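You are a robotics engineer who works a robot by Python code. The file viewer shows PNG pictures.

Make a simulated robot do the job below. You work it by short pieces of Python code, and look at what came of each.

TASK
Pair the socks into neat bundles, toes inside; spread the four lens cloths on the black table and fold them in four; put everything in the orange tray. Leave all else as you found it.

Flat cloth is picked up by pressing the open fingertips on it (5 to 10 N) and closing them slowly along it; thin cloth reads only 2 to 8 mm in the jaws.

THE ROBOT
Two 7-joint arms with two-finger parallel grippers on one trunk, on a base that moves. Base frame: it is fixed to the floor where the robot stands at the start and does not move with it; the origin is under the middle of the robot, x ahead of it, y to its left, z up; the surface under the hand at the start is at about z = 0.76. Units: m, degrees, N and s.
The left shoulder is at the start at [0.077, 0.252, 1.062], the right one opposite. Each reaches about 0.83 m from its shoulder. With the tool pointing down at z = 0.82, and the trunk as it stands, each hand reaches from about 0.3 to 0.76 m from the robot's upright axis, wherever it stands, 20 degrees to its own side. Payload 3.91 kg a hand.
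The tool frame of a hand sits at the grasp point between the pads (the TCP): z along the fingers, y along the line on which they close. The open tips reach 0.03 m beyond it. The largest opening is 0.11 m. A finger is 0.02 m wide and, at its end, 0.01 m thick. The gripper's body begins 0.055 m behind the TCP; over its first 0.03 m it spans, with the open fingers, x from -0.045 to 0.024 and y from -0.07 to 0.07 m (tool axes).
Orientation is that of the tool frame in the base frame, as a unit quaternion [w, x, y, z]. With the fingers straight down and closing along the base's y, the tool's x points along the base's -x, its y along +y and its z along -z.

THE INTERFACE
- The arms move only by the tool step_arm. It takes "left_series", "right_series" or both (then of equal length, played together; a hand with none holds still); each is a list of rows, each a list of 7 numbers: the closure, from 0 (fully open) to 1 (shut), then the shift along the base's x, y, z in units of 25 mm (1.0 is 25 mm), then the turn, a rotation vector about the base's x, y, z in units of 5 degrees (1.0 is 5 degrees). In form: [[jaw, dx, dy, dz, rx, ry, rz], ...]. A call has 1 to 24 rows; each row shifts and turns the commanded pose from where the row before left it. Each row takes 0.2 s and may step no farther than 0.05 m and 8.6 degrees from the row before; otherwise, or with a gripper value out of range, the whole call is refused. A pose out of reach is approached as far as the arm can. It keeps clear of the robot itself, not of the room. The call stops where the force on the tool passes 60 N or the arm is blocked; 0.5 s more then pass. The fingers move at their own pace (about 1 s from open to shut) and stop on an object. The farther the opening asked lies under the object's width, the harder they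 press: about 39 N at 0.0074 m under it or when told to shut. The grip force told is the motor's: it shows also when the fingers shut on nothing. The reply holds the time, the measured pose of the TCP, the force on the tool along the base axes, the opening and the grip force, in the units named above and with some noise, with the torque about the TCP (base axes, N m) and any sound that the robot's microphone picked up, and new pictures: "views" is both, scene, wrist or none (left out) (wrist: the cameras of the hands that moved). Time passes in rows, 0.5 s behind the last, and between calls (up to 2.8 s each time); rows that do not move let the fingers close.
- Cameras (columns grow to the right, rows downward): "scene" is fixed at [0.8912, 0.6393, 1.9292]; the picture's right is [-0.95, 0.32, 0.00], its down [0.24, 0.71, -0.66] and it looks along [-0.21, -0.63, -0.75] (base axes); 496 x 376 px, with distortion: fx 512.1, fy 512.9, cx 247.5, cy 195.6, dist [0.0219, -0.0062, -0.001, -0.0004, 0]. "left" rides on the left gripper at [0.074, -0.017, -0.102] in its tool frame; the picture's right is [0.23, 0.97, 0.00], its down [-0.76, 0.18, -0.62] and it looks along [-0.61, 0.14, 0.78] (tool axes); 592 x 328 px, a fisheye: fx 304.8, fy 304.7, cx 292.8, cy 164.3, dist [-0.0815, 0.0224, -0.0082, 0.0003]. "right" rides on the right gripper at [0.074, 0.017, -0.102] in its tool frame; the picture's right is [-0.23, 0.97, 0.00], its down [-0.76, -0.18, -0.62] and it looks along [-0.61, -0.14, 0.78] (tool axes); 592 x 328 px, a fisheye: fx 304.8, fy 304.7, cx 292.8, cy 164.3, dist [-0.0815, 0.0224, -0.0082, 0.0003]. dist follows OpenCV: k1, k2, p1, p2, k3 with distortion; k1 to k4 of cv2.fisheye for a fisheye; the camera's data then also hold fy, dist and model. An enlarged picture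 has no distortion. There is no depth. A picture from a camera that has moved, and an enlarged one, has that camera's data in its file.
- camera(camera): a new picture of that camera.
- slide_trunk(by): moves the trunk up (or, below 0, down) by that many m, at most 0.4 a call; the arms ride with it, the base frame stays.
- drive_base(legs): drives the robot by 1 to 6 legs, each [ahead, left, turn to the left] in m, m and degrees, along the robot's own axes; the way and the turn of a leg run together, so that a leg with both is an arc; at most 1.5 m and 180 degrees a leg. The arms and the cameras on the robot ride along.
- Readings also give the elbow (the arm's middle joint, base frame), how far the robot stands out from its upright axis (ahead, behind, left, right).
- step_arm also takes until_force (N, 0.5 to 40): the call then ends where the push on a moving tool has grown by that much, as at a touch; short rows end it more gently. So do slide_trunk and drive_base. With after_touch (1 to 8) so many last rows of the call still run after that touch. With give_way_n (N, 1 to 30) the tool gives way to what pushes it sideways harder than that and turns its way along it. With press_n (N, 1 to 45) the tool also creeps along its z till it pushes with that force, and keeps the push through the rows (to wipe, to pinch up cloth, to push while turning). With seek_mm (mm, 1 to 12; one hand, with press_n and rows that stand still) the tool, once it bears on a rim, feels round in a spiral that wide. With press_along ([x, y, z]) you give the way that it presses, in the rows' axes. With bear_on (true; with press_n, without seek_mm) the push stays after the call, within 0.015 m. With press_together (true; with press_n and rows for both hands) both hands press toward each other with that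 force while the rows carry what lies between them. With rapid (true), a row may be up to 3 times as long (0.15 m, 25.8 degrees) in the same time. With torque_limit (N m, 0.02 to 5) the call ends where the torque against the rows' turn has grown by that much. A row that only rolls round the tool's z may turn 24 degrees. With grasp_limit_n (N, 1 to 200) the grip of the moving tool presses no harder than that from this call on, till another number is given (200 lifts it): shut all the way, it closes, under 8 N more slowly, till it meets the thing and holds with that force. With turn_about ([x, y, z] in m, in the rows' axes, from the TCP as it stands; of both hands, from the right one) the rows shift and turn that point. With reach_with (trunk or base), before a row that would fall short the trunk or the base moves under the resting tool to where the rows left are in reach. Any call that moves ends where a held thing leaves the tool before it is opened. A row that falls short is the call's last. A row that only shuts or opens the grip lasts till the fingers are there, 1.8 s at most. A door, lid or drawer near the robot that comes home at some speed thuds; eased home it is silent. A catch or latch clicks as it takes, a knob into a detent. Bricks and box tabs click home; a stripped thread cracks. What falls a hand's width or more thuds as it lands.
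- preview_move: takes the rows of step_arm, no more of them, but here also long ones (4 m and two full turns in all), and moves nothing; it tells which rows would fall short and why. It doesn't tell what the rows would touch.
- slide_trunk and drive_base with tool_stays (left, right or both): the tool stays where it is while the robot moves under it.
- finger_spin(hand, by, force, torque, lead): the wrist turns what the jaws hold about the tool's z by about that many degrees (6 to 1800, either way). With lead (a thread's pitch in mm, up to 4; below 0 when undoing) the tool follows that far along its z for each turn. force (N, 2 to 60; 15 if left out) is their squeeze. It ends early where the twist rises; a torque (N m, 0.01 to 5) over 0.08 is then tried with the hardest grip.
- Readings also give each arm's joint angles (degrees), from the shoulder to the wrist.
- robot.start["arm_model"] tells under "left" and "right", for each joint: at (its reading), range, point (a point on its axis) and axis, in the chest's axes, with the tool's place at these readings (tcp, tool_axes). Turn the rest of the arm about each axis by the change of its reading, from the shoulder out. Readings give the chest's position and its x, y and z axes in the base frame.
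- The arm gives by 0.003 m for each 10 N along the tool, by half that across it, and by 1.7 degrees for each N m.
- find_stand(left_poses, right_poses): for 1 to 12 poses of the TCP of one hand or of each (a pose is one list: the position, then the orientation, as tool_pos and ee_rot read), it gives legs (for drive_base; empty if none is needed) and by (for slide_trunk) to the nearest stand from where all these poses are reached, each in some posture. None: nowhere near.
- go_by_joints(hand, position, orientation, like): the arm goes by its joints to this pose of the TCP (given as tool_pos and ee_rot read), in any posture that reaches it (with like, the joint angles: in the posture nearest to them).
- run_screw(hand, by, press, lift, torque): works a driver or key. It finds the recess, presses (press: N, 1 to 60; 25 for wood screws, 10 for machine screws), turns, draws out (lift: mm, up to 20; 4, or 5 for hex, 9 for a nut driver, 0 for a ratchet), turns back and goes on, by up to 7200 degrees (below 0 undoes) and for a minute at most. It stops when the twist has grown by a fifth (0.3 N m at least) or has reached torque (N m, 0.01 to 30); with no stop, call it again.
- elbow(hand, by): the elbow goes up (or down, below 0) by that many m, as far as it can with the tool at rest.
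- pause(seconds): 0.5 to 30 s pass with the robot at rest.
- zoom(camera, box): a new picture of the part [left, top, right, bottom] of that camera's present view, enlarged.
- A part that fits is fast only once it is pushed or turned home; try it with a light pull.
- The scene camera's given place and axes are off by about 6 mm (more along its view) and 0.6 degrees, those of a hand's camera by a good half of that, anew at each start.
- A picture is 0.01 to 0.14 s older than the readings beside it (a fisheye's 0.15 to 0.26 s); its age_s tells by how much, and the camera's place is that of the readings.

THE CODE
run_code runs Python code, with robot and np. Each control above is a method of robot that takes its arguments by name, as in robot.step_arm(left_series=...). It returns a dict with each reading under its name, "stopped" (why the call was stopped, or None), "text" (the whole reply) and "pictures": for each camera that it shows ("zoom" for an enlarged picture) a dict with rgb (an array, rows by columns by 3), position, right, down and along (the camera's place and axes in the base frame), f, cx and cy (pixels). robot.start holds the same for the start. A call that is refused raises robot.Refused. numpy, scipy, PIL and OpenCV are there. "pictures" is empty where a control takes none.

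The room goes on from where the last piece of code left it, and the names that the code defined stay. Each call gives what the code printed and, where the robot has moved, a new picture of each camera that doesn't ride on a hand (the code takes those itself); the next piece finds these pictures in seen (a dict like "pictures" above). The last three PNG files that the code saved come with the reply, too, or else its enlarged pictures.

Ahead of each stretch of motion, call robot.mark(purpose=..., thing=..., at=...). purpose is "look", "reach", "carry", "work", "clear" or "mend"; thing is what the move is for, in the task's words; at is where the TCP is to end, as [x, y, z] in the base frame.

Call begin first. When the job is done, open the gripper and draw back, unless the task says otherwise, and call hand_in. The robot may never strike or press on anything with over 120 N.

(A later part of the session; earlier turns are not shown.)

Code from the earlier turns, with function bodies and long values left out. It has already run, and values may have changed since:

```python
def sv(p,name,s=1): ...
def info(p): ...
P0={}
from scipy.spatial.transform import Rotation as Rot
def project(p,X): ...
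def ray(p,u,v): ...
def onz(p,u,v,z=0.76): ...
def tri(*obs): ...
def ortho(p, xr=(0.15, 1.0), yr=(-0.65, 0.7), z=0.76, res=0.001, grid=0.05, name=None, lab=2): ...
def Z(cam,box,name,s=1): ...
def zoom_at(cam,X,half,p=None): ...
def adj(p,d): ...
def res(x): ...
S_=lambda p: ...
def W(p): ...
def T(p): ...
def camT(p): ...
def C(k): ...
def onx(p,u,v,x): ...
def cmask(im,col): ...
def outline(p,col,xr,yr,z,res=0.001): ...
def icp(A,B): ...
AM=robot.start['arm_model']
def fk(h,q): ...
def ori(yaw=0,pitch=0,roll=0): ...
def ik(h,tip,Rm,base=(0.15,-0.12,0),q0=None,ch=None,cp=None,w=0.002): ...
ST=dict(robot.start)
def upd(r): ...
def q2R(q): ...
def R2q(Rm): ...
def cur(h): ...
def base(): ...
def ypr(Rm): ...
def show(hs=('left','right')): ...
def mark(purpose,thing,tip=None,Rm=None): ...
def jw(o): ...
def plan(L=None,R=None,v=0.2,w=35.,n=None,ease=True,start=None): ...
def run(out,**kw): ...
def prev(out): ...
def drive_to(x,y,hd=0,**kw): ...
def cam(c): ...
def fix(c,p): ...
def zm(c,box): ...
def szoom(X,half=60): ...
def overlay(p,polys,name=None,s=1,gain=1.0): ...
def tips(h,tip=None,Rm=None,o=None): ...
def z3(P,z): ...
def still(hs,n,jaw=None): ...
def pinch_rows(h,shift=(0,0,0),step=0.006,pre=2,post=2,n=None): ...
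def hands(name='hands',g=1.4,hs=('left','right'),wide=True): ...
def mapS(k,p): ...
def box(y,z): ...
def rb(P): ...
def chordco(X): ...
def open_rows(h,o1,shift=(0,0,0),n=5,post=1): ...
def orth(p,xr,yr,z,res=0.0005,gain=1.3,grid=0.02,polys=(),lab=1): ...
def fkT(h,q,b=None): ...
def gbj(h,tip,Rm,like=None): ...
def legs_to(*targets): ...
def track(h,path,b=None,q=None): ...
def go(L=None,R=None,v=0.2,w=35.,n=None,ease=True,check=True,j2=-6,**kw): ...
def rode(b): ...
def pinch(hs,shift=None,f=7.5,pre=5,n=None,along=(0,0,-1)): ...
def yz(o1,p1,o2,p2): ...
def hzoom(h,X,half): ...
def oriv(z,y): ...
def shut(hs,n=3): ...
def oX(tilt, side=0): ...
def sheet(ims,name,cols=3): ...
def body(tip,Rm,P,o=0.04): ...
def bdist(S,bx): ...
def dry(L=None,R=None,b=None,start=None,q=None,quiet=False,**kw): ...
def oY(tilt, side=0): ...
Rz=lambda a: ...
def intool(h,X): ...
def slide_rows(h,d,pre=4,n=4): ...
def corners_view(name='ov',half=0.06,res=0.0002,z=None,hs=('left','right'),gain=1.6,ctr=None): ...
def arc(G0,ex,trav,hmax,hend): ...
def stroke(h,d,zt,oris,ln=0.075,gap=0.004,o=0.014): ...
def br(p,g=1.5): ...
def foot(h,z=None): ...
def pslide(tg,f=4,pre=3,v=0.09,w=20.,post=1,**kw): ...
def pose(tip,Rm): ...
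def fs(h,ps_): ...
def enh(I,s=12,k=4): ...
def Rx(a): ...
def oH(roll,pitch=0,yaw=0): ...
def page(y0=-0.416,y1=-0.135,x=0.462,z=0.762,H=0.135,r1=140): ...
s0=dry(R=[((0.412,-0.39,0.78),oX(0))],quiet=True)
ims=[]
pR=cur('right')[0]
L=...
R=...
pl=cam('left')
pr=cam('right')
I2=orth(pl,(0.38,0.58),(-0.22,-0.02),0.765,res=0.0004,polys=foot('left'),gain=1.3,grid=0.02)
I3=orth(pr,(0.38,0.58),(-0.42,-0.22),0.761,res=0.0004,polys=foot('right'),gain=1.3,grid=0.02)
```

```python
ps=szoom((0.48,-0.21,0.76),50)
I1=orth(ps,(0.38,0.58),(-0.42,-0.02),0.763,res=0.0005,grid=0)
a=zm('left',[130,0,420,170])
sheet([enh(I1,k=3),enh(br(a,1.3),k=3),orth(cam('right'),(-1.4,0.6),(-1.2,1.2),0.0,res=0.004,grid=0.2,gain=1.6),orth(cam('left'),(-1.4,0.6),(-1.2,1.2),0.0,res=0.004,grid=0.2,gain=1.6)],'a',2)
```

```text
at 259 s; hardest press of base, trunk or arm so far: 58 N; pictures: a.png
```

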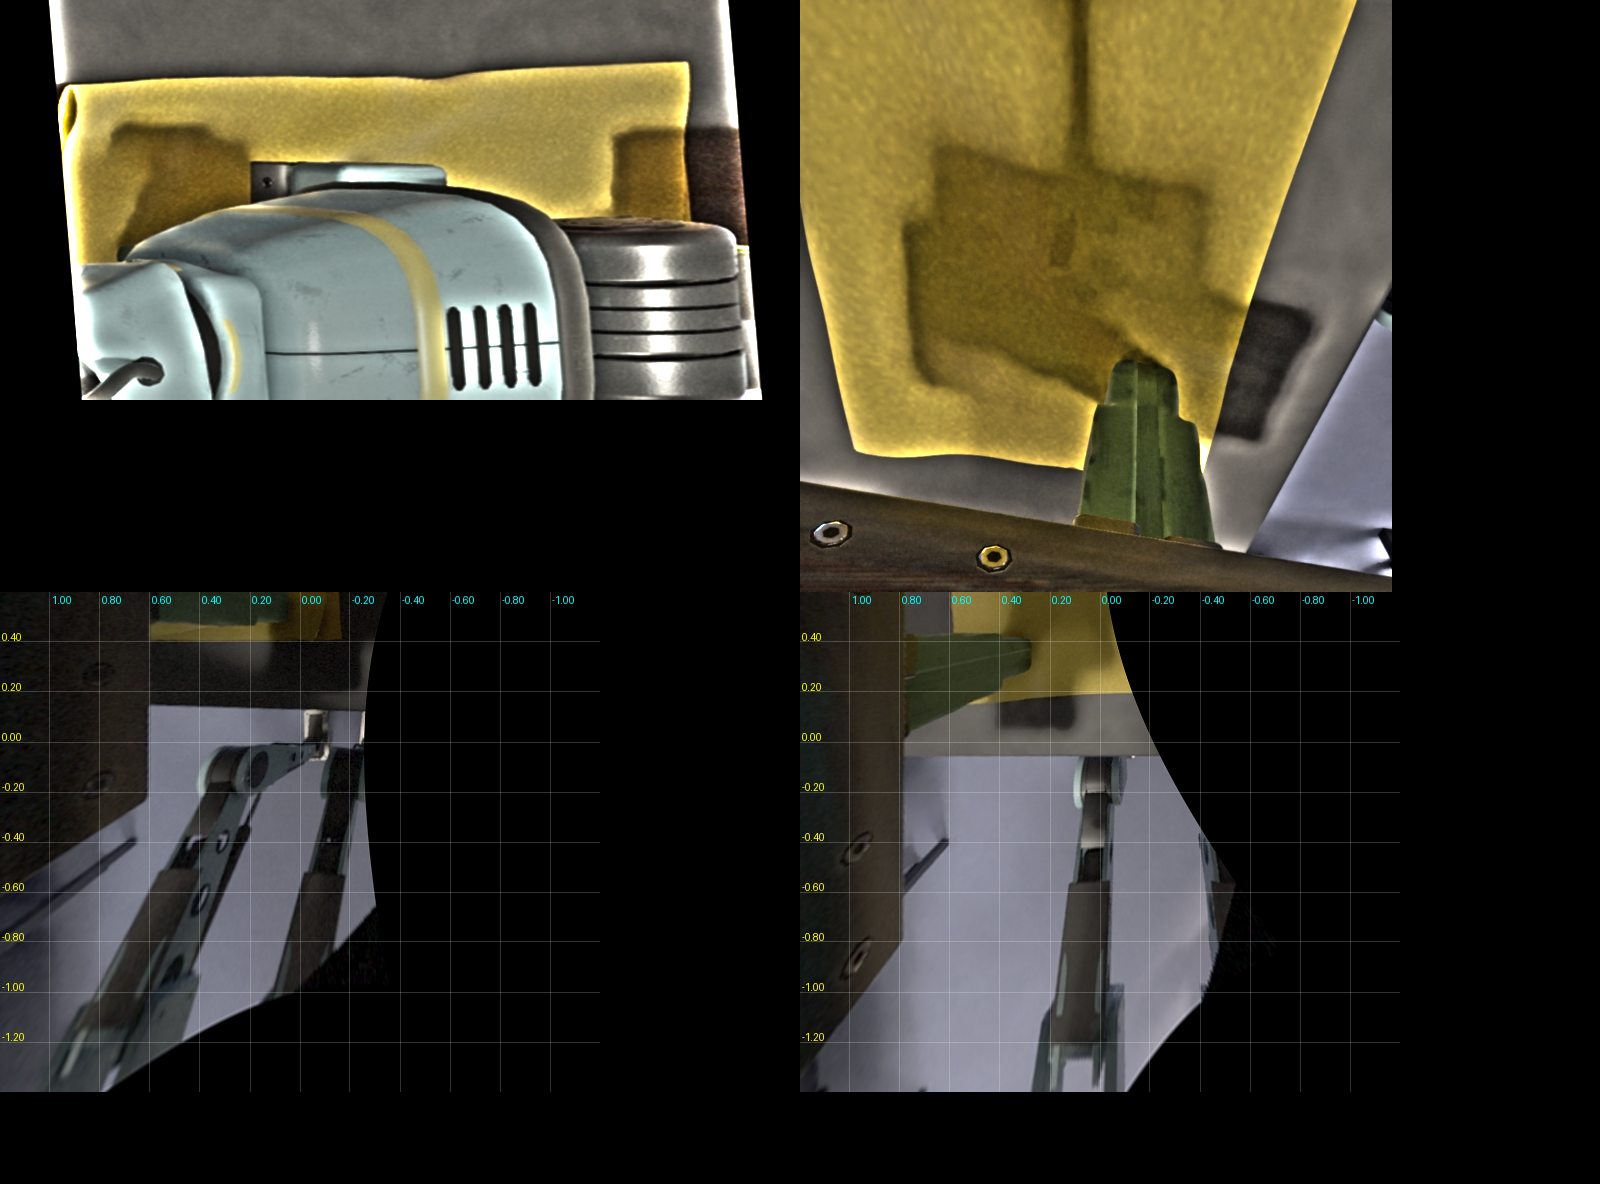

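```python
mark('work','yellow lens cloth',(0.414,-0.397,0.762),oX(0))
pslide({'left':[((0.421,-0.153),None)],'right':[((0.414,-0.397),None)]},f=3,v=0.06,pre=1)
show()
pl=cam('left'); pr=cam('right')
I2=orth(pl,(0.36,0.56),(-0.26,-0.06),0.765,res=0.0004,polys=foot('left'),gain=1.5,grid=0.02)
I3=orth(pr,(0.36,0.56),(-0.48,-0.28),0.761,res=0.0004,polys=foot('right'),gain=1.8,grid=0.02)
sheet([I2,I3,br(szoom((0.46,-0.3,0.76),50),1.3),br(pr,1.8)],'a',2)
```

```text
t 260.9 stopped None base [ 0.026 -0.19   0.164]
  left tip [ 0.4204 -0.1524  0.7654] ypr [90.   0.2  0.3] F [0.6 0.4 3.5] open 0.0 grip 28.3 q [111, 21, -92, 116, -102, 89, 5] elb [0.42 0.15 1.  ]
  right tip [ 0.414  -0.3968  0.762 ] ypr [90.  -0.4 -0.2] F [0.7 0.4 2.8] open 0.0 grip 28.3 q [110, 53, -92, 131, 76, -86, -11] elb [ 0.33 -0.69  1.01]
  > left joints allow a turn about the tool's z of: [180.0, -170.0]
  > right joints allow a turn about the tool's z of: [180.0, -160.0]
  > hardest press of base, trunk or arm so far: 58 N
  > stops so far: 1
at 261 s; hardest press of base, trunk or arm so far: 58 N; pictures: scene, a.png
```

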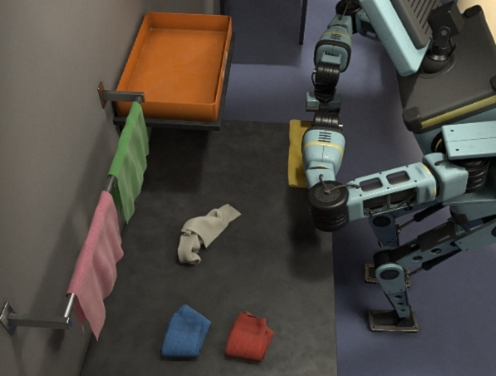

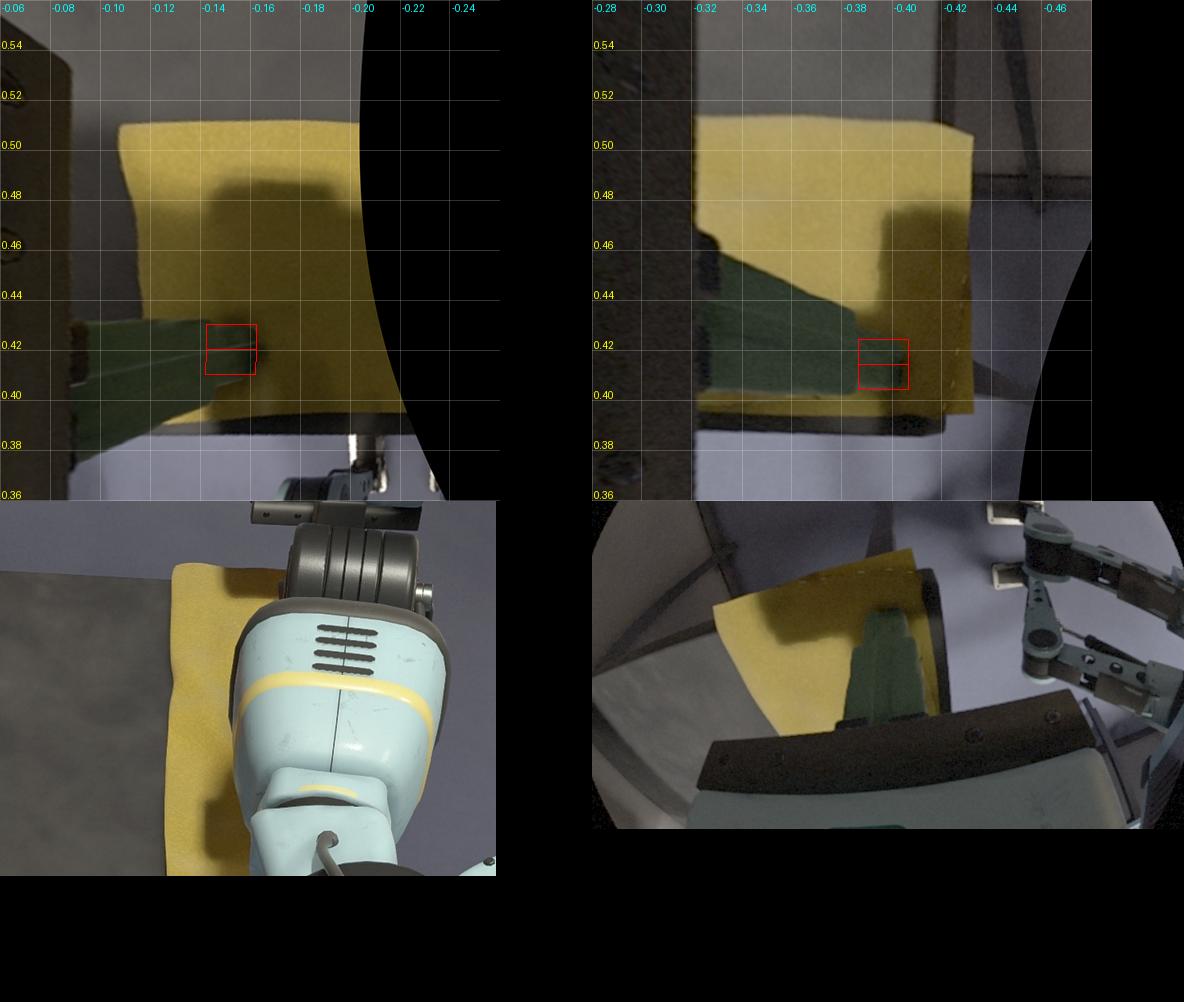

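```python
pL=cur('left')[0]; pR=cur('right')[0]
d=np.array([-0.002,-0.017,0])
go([(pL+d+[0,0,-0.0008],None)],[(pR+d+[0,0,-0.0008],None)],v=0.04,ease=False); show()
pr=cam('right')
I3=orth(pr,(0.36,0.56),(-0.48,-0.28),0.761,res=0.0004,polys=foot('right'),gain=1.8,grid=0.02)
sheet([I3,br(zm('right',[200,10,380,150]),2.2)],'a',2)
```

```text
t 262.1 stopped None base [ 0.026 -0.19   0.164]
  left tip [ 0.4182 -0.1691  0.765 ] ypr [90.   0.2  0.3] F [-0.5  0.8  3.8] open 0.0 grip 28.5 q [111, 18, -92, 115, -102, 89, 6] elb [0.43 0.14 1.  ]
  right tip [ 0.4116 -0.4137  0.7618] ypr [90.  -0.3 -0.2] F [ 0.2 -0.   5.1] open 0.0 grip 28.6 q [109, 56, -92, 132, 76, -86, -13] elb [ 0.31 -0.7   1.01]
  > left joints allow a turn about the tool's z of: [180.0, -170.0]
  > right joints allow a turn about the tool's z of: [190.0, -160.0]
  > hardest press of base, trunk or arm so far: 58 N
  > stops so far: 1
at 262 s; hardest press of base, trunk or arm so far: 58 N; pictures: scene, a.png
```

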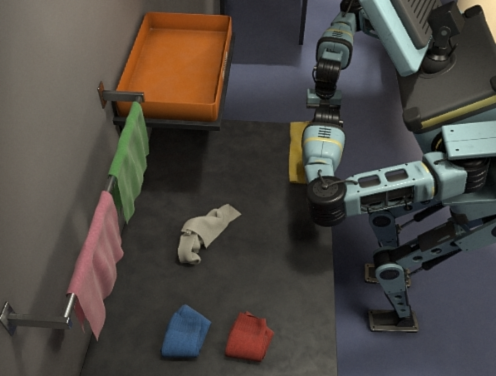

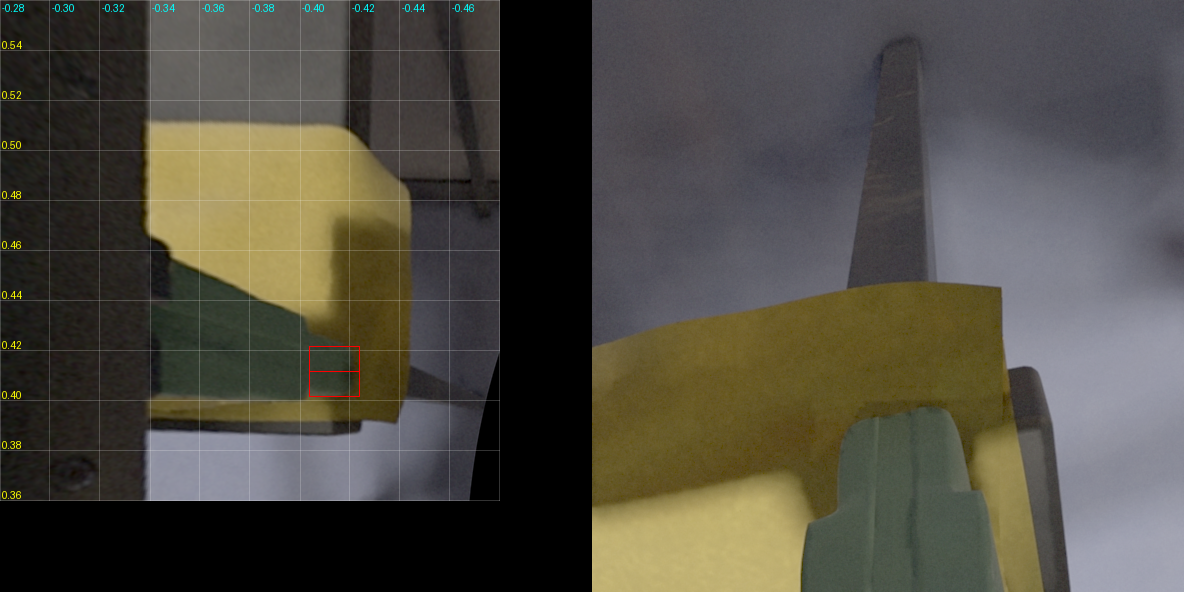

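```python
pL=cur('left')[0]; pR=cur('right')[0]
L=[(pL+[0,0.003,0.025],None),((0.44,-0.08,0.85),oX(5)),((0.47,0.08,0.90),oX(10))]
R=[(pR+[0,0,0.025],None),((0.45,-0.47,0.82),oX(20)),((0.50,-0.53,0.83),oX(45),0.03)]
s=dry(L,R,v=0.2,w=50)
b=(-0.18,-0.07,0); sh=np.array([b[0]-base()[0],b[1]-base()[1],0])
s=dict(start={h:(s['start'][h][0]+sh,s['start'][h][1]) for h in('left','right')},q=s['q']); print(s['start']['right'][0],s['start']['left'][0])
s=dry(R=[((0.33,-0.42,0.79),oX(70),0.05),((0.365,-0.43,0.752),oX(90),0.06)],b=b,**s)
s=dry(R=[((0.462,-0.43,0.752),oX(90),0.06)],b=b,**s)
s=dry(R=page(-0.425,-0.15),b=b,**s)
```

```text
left n 10 err 0.0 min [111, 18, -92, 114, -102, 89, -25] max [123, 63, -80, 129, -92, 95, 7] elb [0.28 0.34 1.07] {}
right n 10 err 0.0 min [106, 56, -92, 131, 32, -88, -20] max [114, 85, -88, 142, 78, -61, -13] elb [ 0.16 -0.77  1.05] {}
   hand-hand 0.093
[ 0.2937 -0.4097  0.83  ] [0.2637 0.2003 0.9   ]
right n 9 err 0.0001 min [81, 67, -102, 111, -60, -66, -16] max [107, 85, -92, 142, 32, -55, 42] elb [ 0.01 -0.62  0.96] {}
   hand-hand 0.394
right n 5 err 0.0002 min [81, 58, -102, 95, -60, -66, 42] max [86, 67, -98, 111, -55, -56, 44] elb [ 0.06 -0.59  0.94] {'table': -0.001}
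   hand-hand 0.394
right n 22 err 0.0002 min [86, 18, -123, 95, -55, -89, -106] max [114, 59, -98, 117, -21, -56, 44] elb [ 0.21 -0.4   0.97] {'table': -0.007}
   hand-hand 0.247
at 262 s; hardest press of base, trunk or arm so far: 58 N; pictures: none, as the robot has not moved
```

```python
mark('reach','yellow lens cloth',(0.365,-0.43,0.752),oX(90))
go(L,R,v=0.2,w=50)
r=drive_to(-0.18,-0.07,0); show()
go(R=[((0.33,-0.42,0.79),oX(70),0.05),((0.365,-0.43,0.752),oX(90),0.06)],v=0.2,w=50); show(['right'])
pr=cam('right')
sheet([br(pr,1.6),br(hzoom('right',(0.43,-0.42,0.75),70),1.8),br(szoom((0.44,-0.28,0.76),55),1.2),br(cam('left'),1.3)],'a',2)
```

```text
t 267.0 stopped None base [-0.173 -0.068 -0.336]
  left tip [0.2651 0.2004 0.8987] ypr [ 89.6  -0.1 -10.2] F [0.2 0.2 0.9] open 0.0 grip 28.2 q [122, 63, -78, 129, -92, 94, -25] elb [0.08 0.47 1.06]
  right tip [ 0.2935 -0.4093  0.8284] ypr [ 90.    0.1 -44.9] F [-0.3  0.3  0.5] open 0.03 grip 0.2 q [104, 86, -89, 142, 32, -61, -17] elb [-0.05 -0.65  1.04]
  > hardest press of base, trunk or arm so far: 58 N
  > stops so far: 1
t 268.8 stopped None base [-0.174 -0.067 -0.336]
  right tip [ 0.3651 -0.4295  0.7518] ypr [ 89.9  -0.  -90. ] F [-0.6 -0.6  0.7] open 0.0599 grip 0.1 q [79, 68, -100, 112, -60, -66, 41] elb [ 0.01 -0.62  0.95]
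  > right joints allow a turn about the tool's z of: [130.0, -220.0]
  > hardest press of base, trunk or arm so far: 58 N
  > stops so far: 1
at 269 s; hardest press of base, trunk or arm so far: 58 N; pictures: scene, a.png
```

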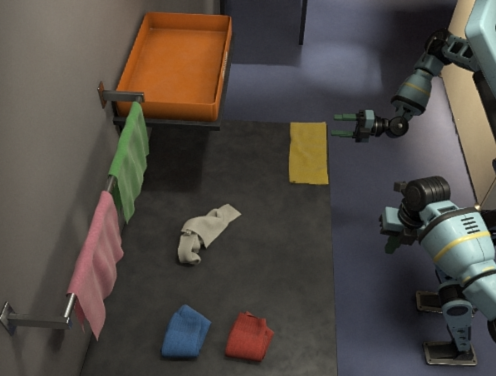

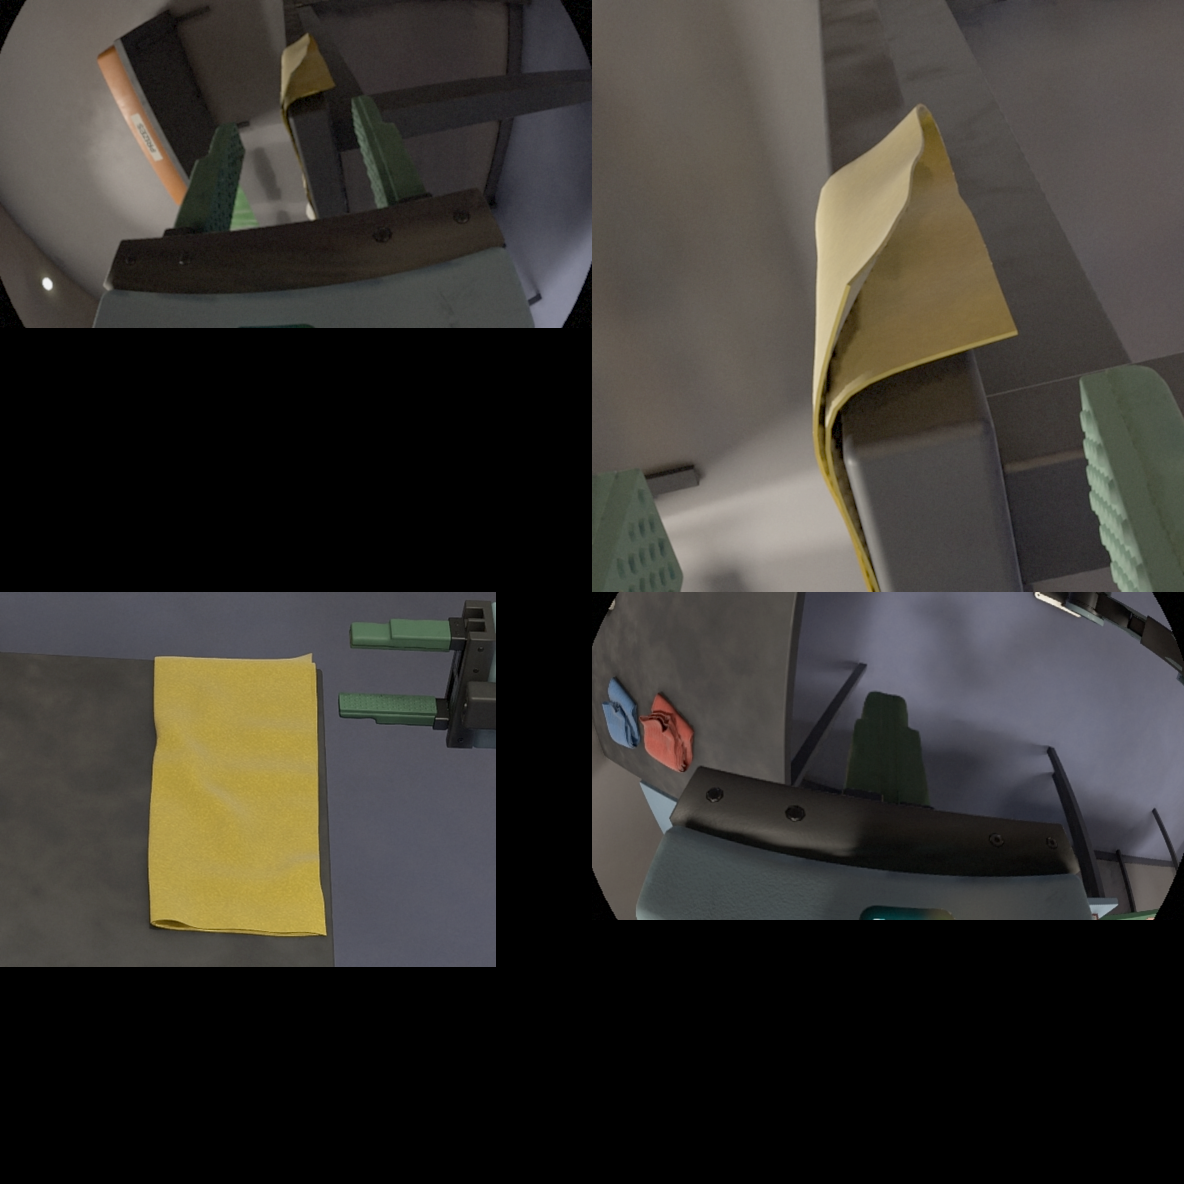

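```python
z=hzoom('right',(0.43,-0.42,0.75),70)
for nm,(u,v),x in (('tab top',(850,462),0.386),('tab bot',(988,425),0.386),('bot0',(830,425),0.392),('bot1',(862,384),0.392),('bot2',(930,358),0.392),('bot tip',(1016,333),0.392),('top0',(818,430),0.392),('top tip',(849,287),0.392),('crease tip',(921,105),0.512),('crease 0',(822,190),0.512),('leg',(988,397),0.42),('leg2',(1003,470),0.42),('finger',(1082,378),0.365)):
    print(nm,onx(z,u-592,v,x).round(4))
ps=cam('scene')
for uv in ((437,70),(490,228)): print(onz(ps,*uv,0.0).round(2))
ps2=szoom((0.44,-0.28,0.76),55)
orth(ps2,(0.36,0.56),(-0.46,-0.08),0.762,res=0.0004).save('a.png')
br(zm('scene',[330,0,496,260]),1.2).save('b.png')
```

```text
tab top [ 0.386  -0.4192  0.7565]
tab bot [ 0.386  -0.4207  0.7343]
bot0 [ 0.392  -0.4231  0.7588]
bot1 [ 0.392  -0.4289  0.7523]
bot2 [ 0.392  -0.4307  0.7412]
bot tip [ 0.392  -0.4318  0.7278]
top0 [ 0.392  -0.4227  0.7609]
top tip [ 0.392  -0.4444  0.7506]
crease tip [ 0.512  -0.4372  0.7358]
crease 0 [ 0.512  -0.4237  0.763 ]
leg [ 0.42   -0.4076  0.7332]
leg2 [ 0.42   -0.3916  0.7328]
finger [ 0.365  -0.4362  0.7216]
[-0.43 -1.87 -0.  ]
[-0.48 -0.62  0.  ]
at 269 s; hardest press of base, trunk or arm so far: 58 N; pictures: a.png, b.png
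```

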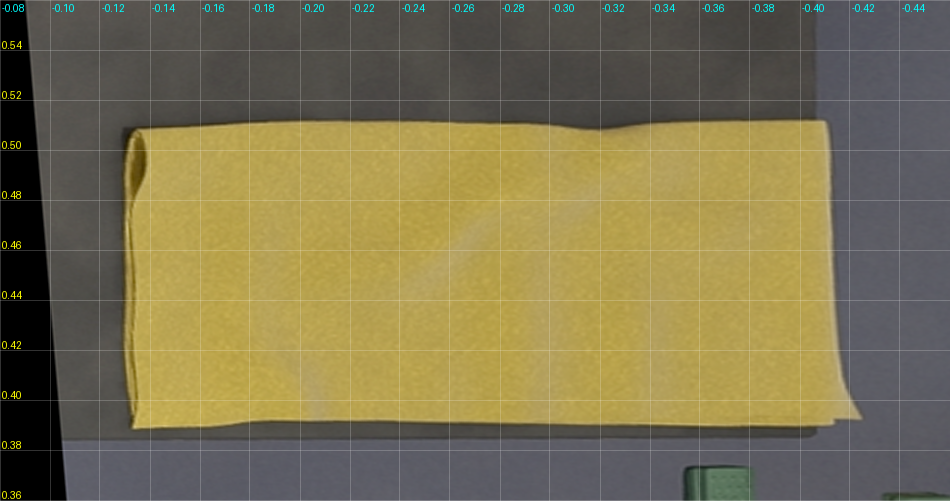

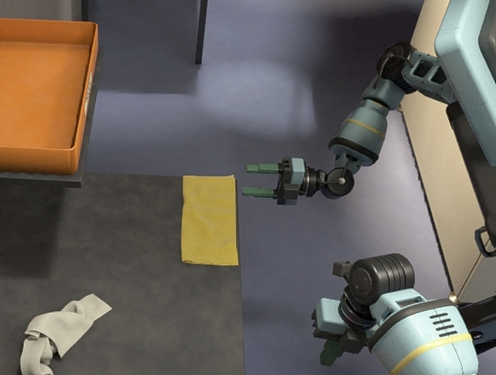

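```python
mark('reach','yellow lens cloth',(0.458,-0.424,0.759),oX(90))
go(R=[((0.376,-0.425,0.758),oX(90),0.076),((0.40,-0.424,0.759),oX(90),0.076),((0.458,-0.424,0.759),oX(90),0.076)],v=0.08,until_force=None) if False else go(R=[((0.374,-0.425,0.758),oX(90),0.076),((0.40,-0.424,0.759),oX(90),0.076),((0.458,-0.424,0.759),oX(90),0.076)],v=0.08)
show(['right'])
sheet([br(zm('right',[170,40,430,260]),2.0),br(szoom((0.44,-0.40,0.76),30),1.2)],'a',2)
```

```text
t 270.7 stopped None base [-0.174 -0.067 -0.336]
  right tip [ 0.4579 -0.4247  0.7592] ypr [ 90.3   0.2 -90. ] F [-0.8 -0.5  0.6] open 0.0759 grip 0.1 q [85, 60, -96, 99, -54, -56, 42] elb [ 0.05 -0.59  0.94]
  > right joints allow a turn about the tool's z of: [140.0, -230.0]
  > hardest press of base, trunk or arm so far: 58 N
  > stops so far: 1
at 271 s; hardest press of base, trunk or arm so far: 58 N; pictures: scene, a.png
```

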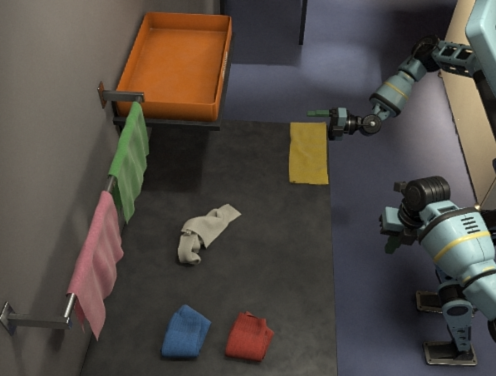

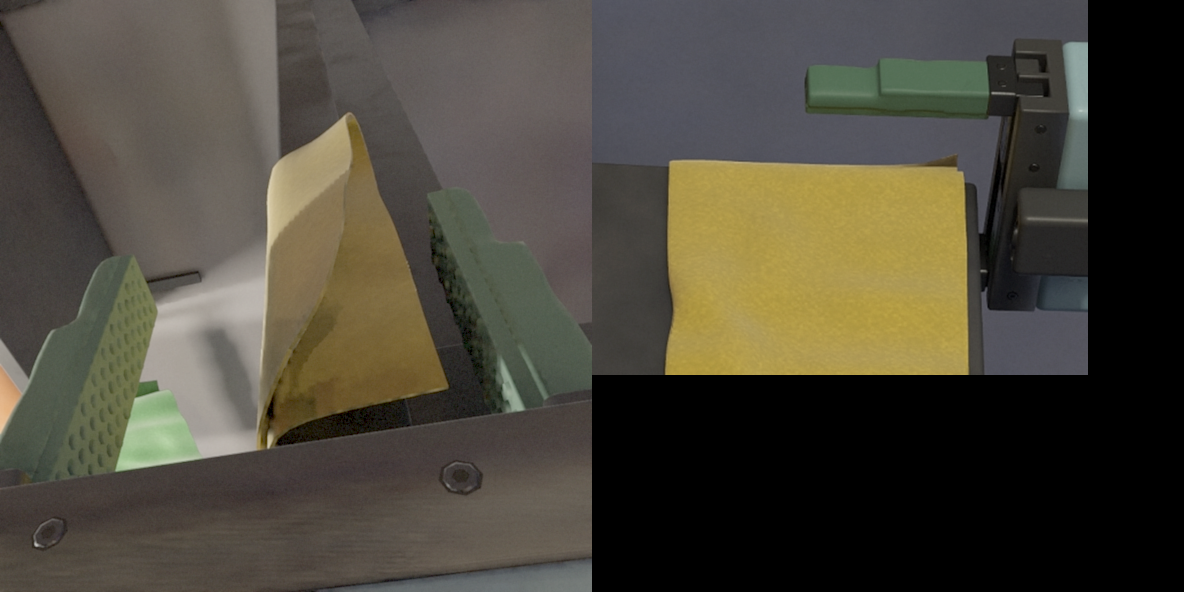

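```python
z2=zm('right',[170,40,430,260])
print(tri((z,424,333),(z2,447,387))); print(tri((z,329,105),(z2,350,114))); print(tri((z,230,190),(z2,272,168)))
for uv in ((433,193),(445,189),(520,242)): print(uv,onx(z2,*uv,0.458).round(4))
print(onz(z2,298,120,0.7565), onz(z2,278,60,0.7565),onz(z2,278,140,0.7565))
```

```text
(array([ 0.3964, -0.4294,  0.7291]), [0.0016, 0.0016])
(array([ 0.4958, -0.4413,  0.7353]), [0.0004, 0.0004])
(array([ 0.5164, -0.4224,  0.763 ]), [0.0005, 0.0005])
(433, 193) [ 0.458  -0.4316  0.7201]
(445, 189) [ 0.458  -0.432   0.7172]
(520, 242) [ 0.458  -0.4128  0.6994]
[ 0.6572 -0.3877  0.7565] [ 0.5881 -0.4376  0.7565] [ 0.4951 -0.4391  0.7565]
at 271 s; hardest press of base, trunk or arm so far: 58 N; pictures: 579_zoom.png
```

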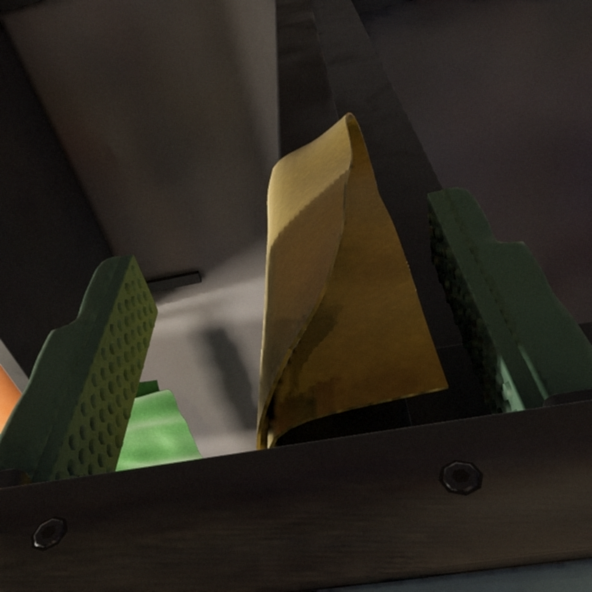

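```python
def rows_yo(h,seq):
    p=cur(h)[0].copy(); rows=[]
    for tip,o in seq:
        tip=np.asarray(tip,float); rows.append([jw(o),*(W(tip-p)/0.025),0,0,0]); p=tip
    return np.array(rows,float)
seq=[((0.458,y,0.759),o) for y,o in ((-0.425,0.066),(-0.425,0.058),(-0.427,0.058),(-0.432,0.054),(-0.437,0.05),(-0.441,0.042),(-0.444,0.033),(-0.445,0.024),(-0.445,0.016),(-0.441,0.016),(-0.436,0.016))]
run({'right':rows_yo('right',seq)}); show(['right'])
sheet([br(zm('right',[170,40,430,260]),2.0),br(szoom((0.44,-0.40,0.76),30),1.2)],'a',2)
```

```text
t 274.0 stopped None base [-0.174 -0.067 -0.336]
  right tip [ 0.4577 -0.4352  0.7592] ypr [ 90.3   0.2 -90. ] F [-0.2 -0.3  0.3] open 0.0154 grip 0.1 q [84, 61, -95, 98, -56, -55, 43] elb [ 0.05 -0.6   0.94]
  > right joints allow a turn about the tool's z of: [140.0, -230.0]
  > hardest press of base, trunk or arm so far: 58 N
  > stops so far: 1
at 274 s; hardest press of base, trunk or arm so far: 58 N; pictures: scene, a.png
```

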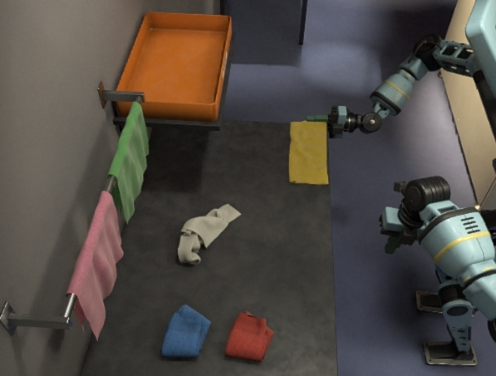

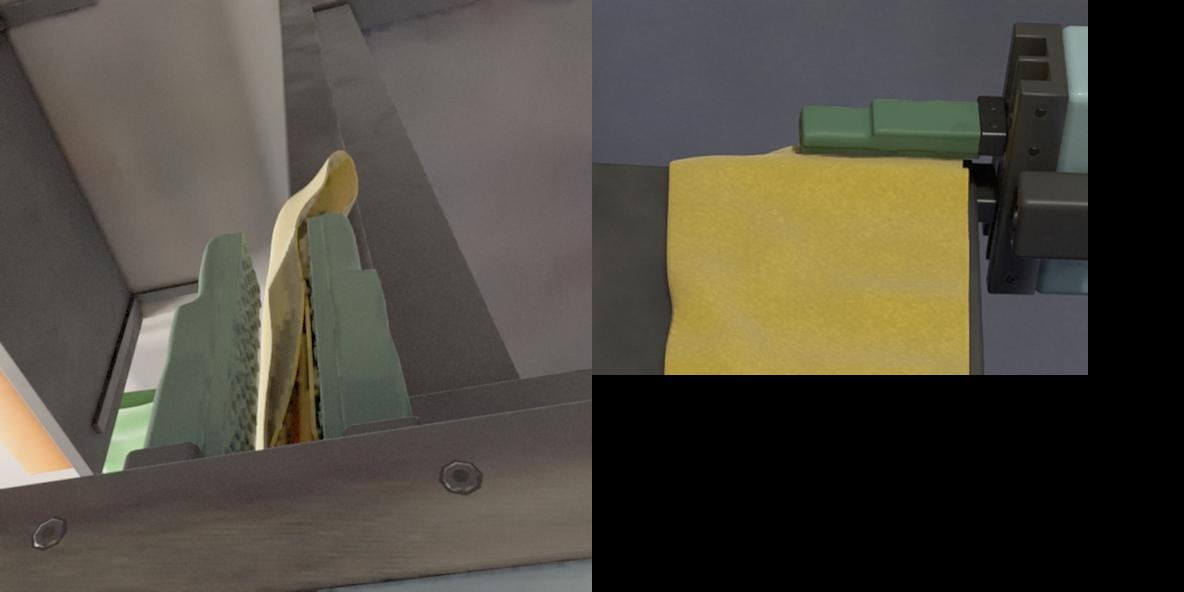

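```python
def page(y0,y1,x=0.458,z=0.759,r1=140,x1=None):
    ym=(y0+y1)/2+0.006; x1=x if x1 is None else x1; xm=(x+x1)/2
    return [((x,y0+0.007,z+0.02),oH(20)),((x,y0+0.035,z+0.052),oH(55)),((x,y0+0.078,z+0.094),oH(78)),((xm,ym-0.003,z+0.132),oH(92)),((x1,ym+0.06,z+0.09),oH(108)),((x1,ym+0.10,z+0.054),oH(125)),((x1,y1,z+0.031),oH(r1))]
shut(['right'],2); print(ST['right_opening'],ST['right_grasp_force'])
R=page(-0.435,-0.166); dry(R=R,v=0.13,w=45)
mark('work','yellow lens cloth',R[-1][0],R[-1][1])
go(R=R,v=0.13,w=45); show(['right'])
ps=szoom((0.45,-0.22,0.77),45)
sheet([br(cam('right'),1.3),br(ps,1.2),orth(ps,(0.36,0.56),(-0.36,-0.08),0.762,res=0.0004)],'a',2)
```

```text
0.0024 39.2
right n 21 err 0.0001 min [84, 22, -119, 98, -56, -88, -109] max [109, 62, -95, 119, -25, -55, 44] elb [ 0.2  -0.42  0.96] {'table': -0.007}
   hand-hand 0.254
t 279.7 stopped None base [-0.174 -0.067 -0.336]
  right tip [ 0.4582 -0.1667  0.7877] ypr [-90.4 -39.8  89.9] F [-0.5  0.1  1.1] open 0.0024 grip 38.8 q [107, 22, -120, 100, -24, -89, -109] elb [ 0.2  -0.42  0.96]
  > right joints allow a turn about the tool's z of: [350.0, -80.0]
  > hardest press of base, trunk or arm so far: 58 N
  > stops so far: 1
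at 280 s; hardest press of base, trunk or arm so far: 58 N; pictures: scene, a.png
```

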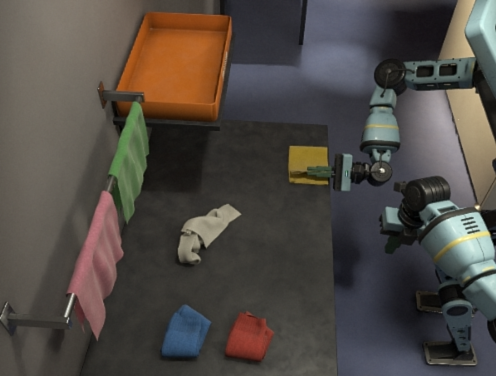

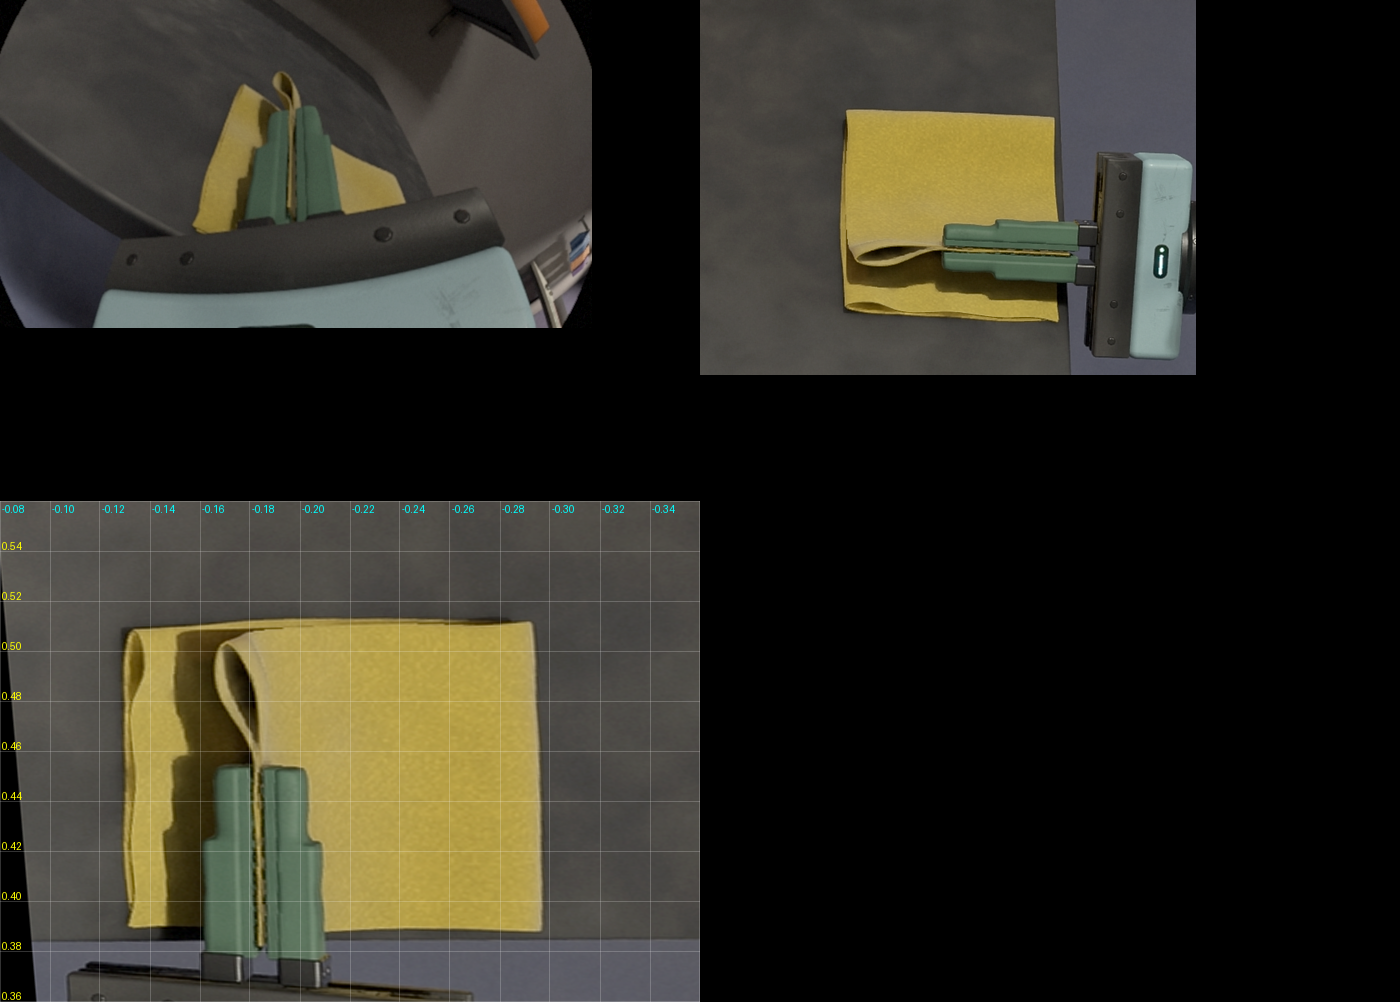

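```python
p=cur('right')[0]; u=np.array([0,np.cos(np.radians(40)),np.sin(np.radians(40))])
mark('clear','yellow lens cloth',p+0.05*u,oH(140))
go(R=[(p+0.004*u,oH(140),0.014),(p+0.012*u,oH(140),0.014),(p+0.05*u,oH(140),0.014)],v=0.06,ease=False); show(['right'])
ps=szoom((0.45,-0.22,0.77),45)
sheet([br(cam('right'),1.3),br(ps,1.2),orth(ps,(0.36,0.56),(-0.36,-0.08),0.762,res=0.0004)],'a',2)
```

```text
t 281.4 stopped None base [-0.174 -0.067 -0.336]
  right tip [ 0.4582 -0.1273  0.82  ] ypr [-89.6 -39.9  90.4] F [0.  0.4 0.3] open 0.0143 grip 0.1 q [109, 18, -118, 100, -20, -91, -112] elb [ 0.22 -0.4   0.97]
  > right joints allow a turn about the tool's z of: [350.0, -90.0]
  > hardest press of base, trunk or arm so far: 58 N
  > stops so far: 1
at 281 s; hardest press of base, trunk or arm so far: 58 N; pictures: scene, a.png
```

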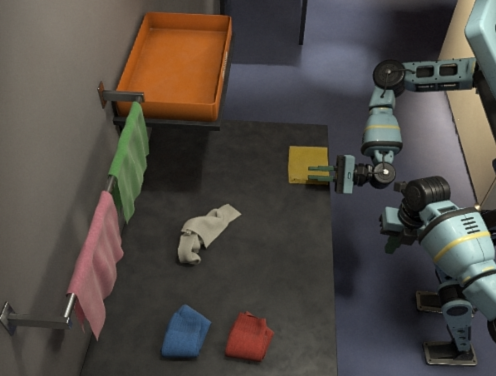

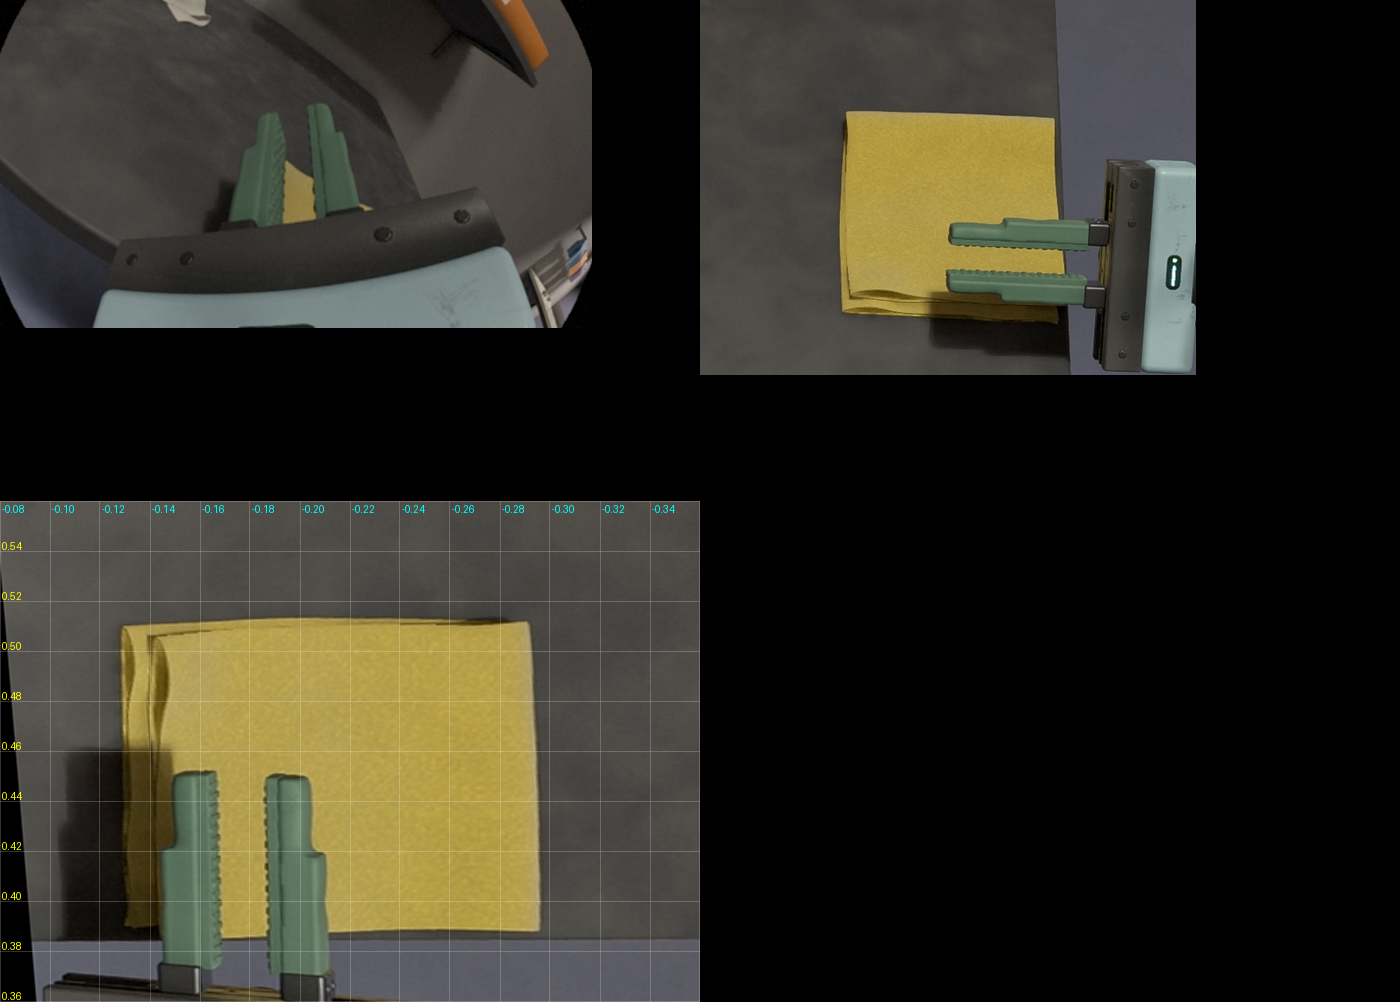

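```python
p=cur('right')[0]
R=[((0.452,-0.14,0.85),oH(110,15),0.0),((0.435,-0.185,0.84),oH(50,40)),((0.422,-0.206,0.80),oX(30)),((0.42,-0.208,0.773),oX(28))]
print(oH(0,62).round(2)); print(oX(28).round(2))
s=dry(R=R,v=0.2,w=60)
s=dry(R=[((0.597,-0.352,0.768),oX(28))],**s)
```

```text
[[-0.   -0.88  0.47]
 [-1.    0.    0.  ]
 [-0.   -0.47 -0.88]]
[[-0.   -0.88  0.47]
 [-1.    0.    0.  ]
 [-0.   -0.47 -0.88]]
right n 21 err 0.0002 min [83, 17, -118, 100, -21, -96, -112] max [109, 32, -55, 114, 34, -86, -34] elb [ 0.15 -0.45  0.88] {'table': 0.001}
   hand-hand 0.195
right n 8 err 0.0001 min [83, 23, -55, 52, 34, -94, -70] max [97, 29, -51, 104, 45, -70, -35] elb [ 0.2  -0.43  0.94] {}
   hand-hand 0.258
at 281 s; hardest press of base, trunk or arm so far: 58 N; pictures: none, as the robot has not moved
```

```python
R[-1]=((0.42,-0.208,0.769),oX(28))
mark('carry','yellow lens cloth',(0.597,-0.352,0.765),oX(28))
go(R=R,v=0.2,w=60); show(['right'])
pslide({'right':[((0.597,-0.352),None)]},f=3.5,pre=4,v=0.11); show(['right'])
ps=szoom((0.58,-0.33,0.77),45)
sheet([br(cam('right'),1.5),br(ps,1.2),orth(ps,(0.50,0.74),(-0.46,-0.20),0.762,res=0.0004)],'a',2)
```

```text
t 286.0 stopped None base [-0.174 -0.067 -0.336]
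  right tip [ 0.4197 -0.2085  0.7687] ypr [ 89.8  -0.2 -27.8] F [-0.1 -0.3  0. ] open 0.0 grip 28.4 q [83, 27, -55, 104, 34, -95, -35] elb [ 0.15 -0.45  0.88]
  > right joints allow a turn about the tool's z of: [200.0, -160.0]
  > hardest press of base, trunk or arm so far: 58 N
  > stops so far: 1
t 289.8 stopped None base [-0.174 -0.067 -0.336]
  right tip [ 0.5971 -0.3526  0.7621] ypr [ 90.1   0.  -28.2] F [-1.4  0.2  3.3] open 0.0 grip 27.7 q [97, 22, -49, 52, 44, -70, -70] elb [ 0.19 -0.43  0.94]
  > right joints allow a turn about the tool's z of: [280.0, -110.0]
  > hardest press of base, trunk or arm so far: 58 N
  > stops so far: 1
at 290 s; hardest press of base, trunk or arm so far: 58 N; pictures: scene, a.png
```

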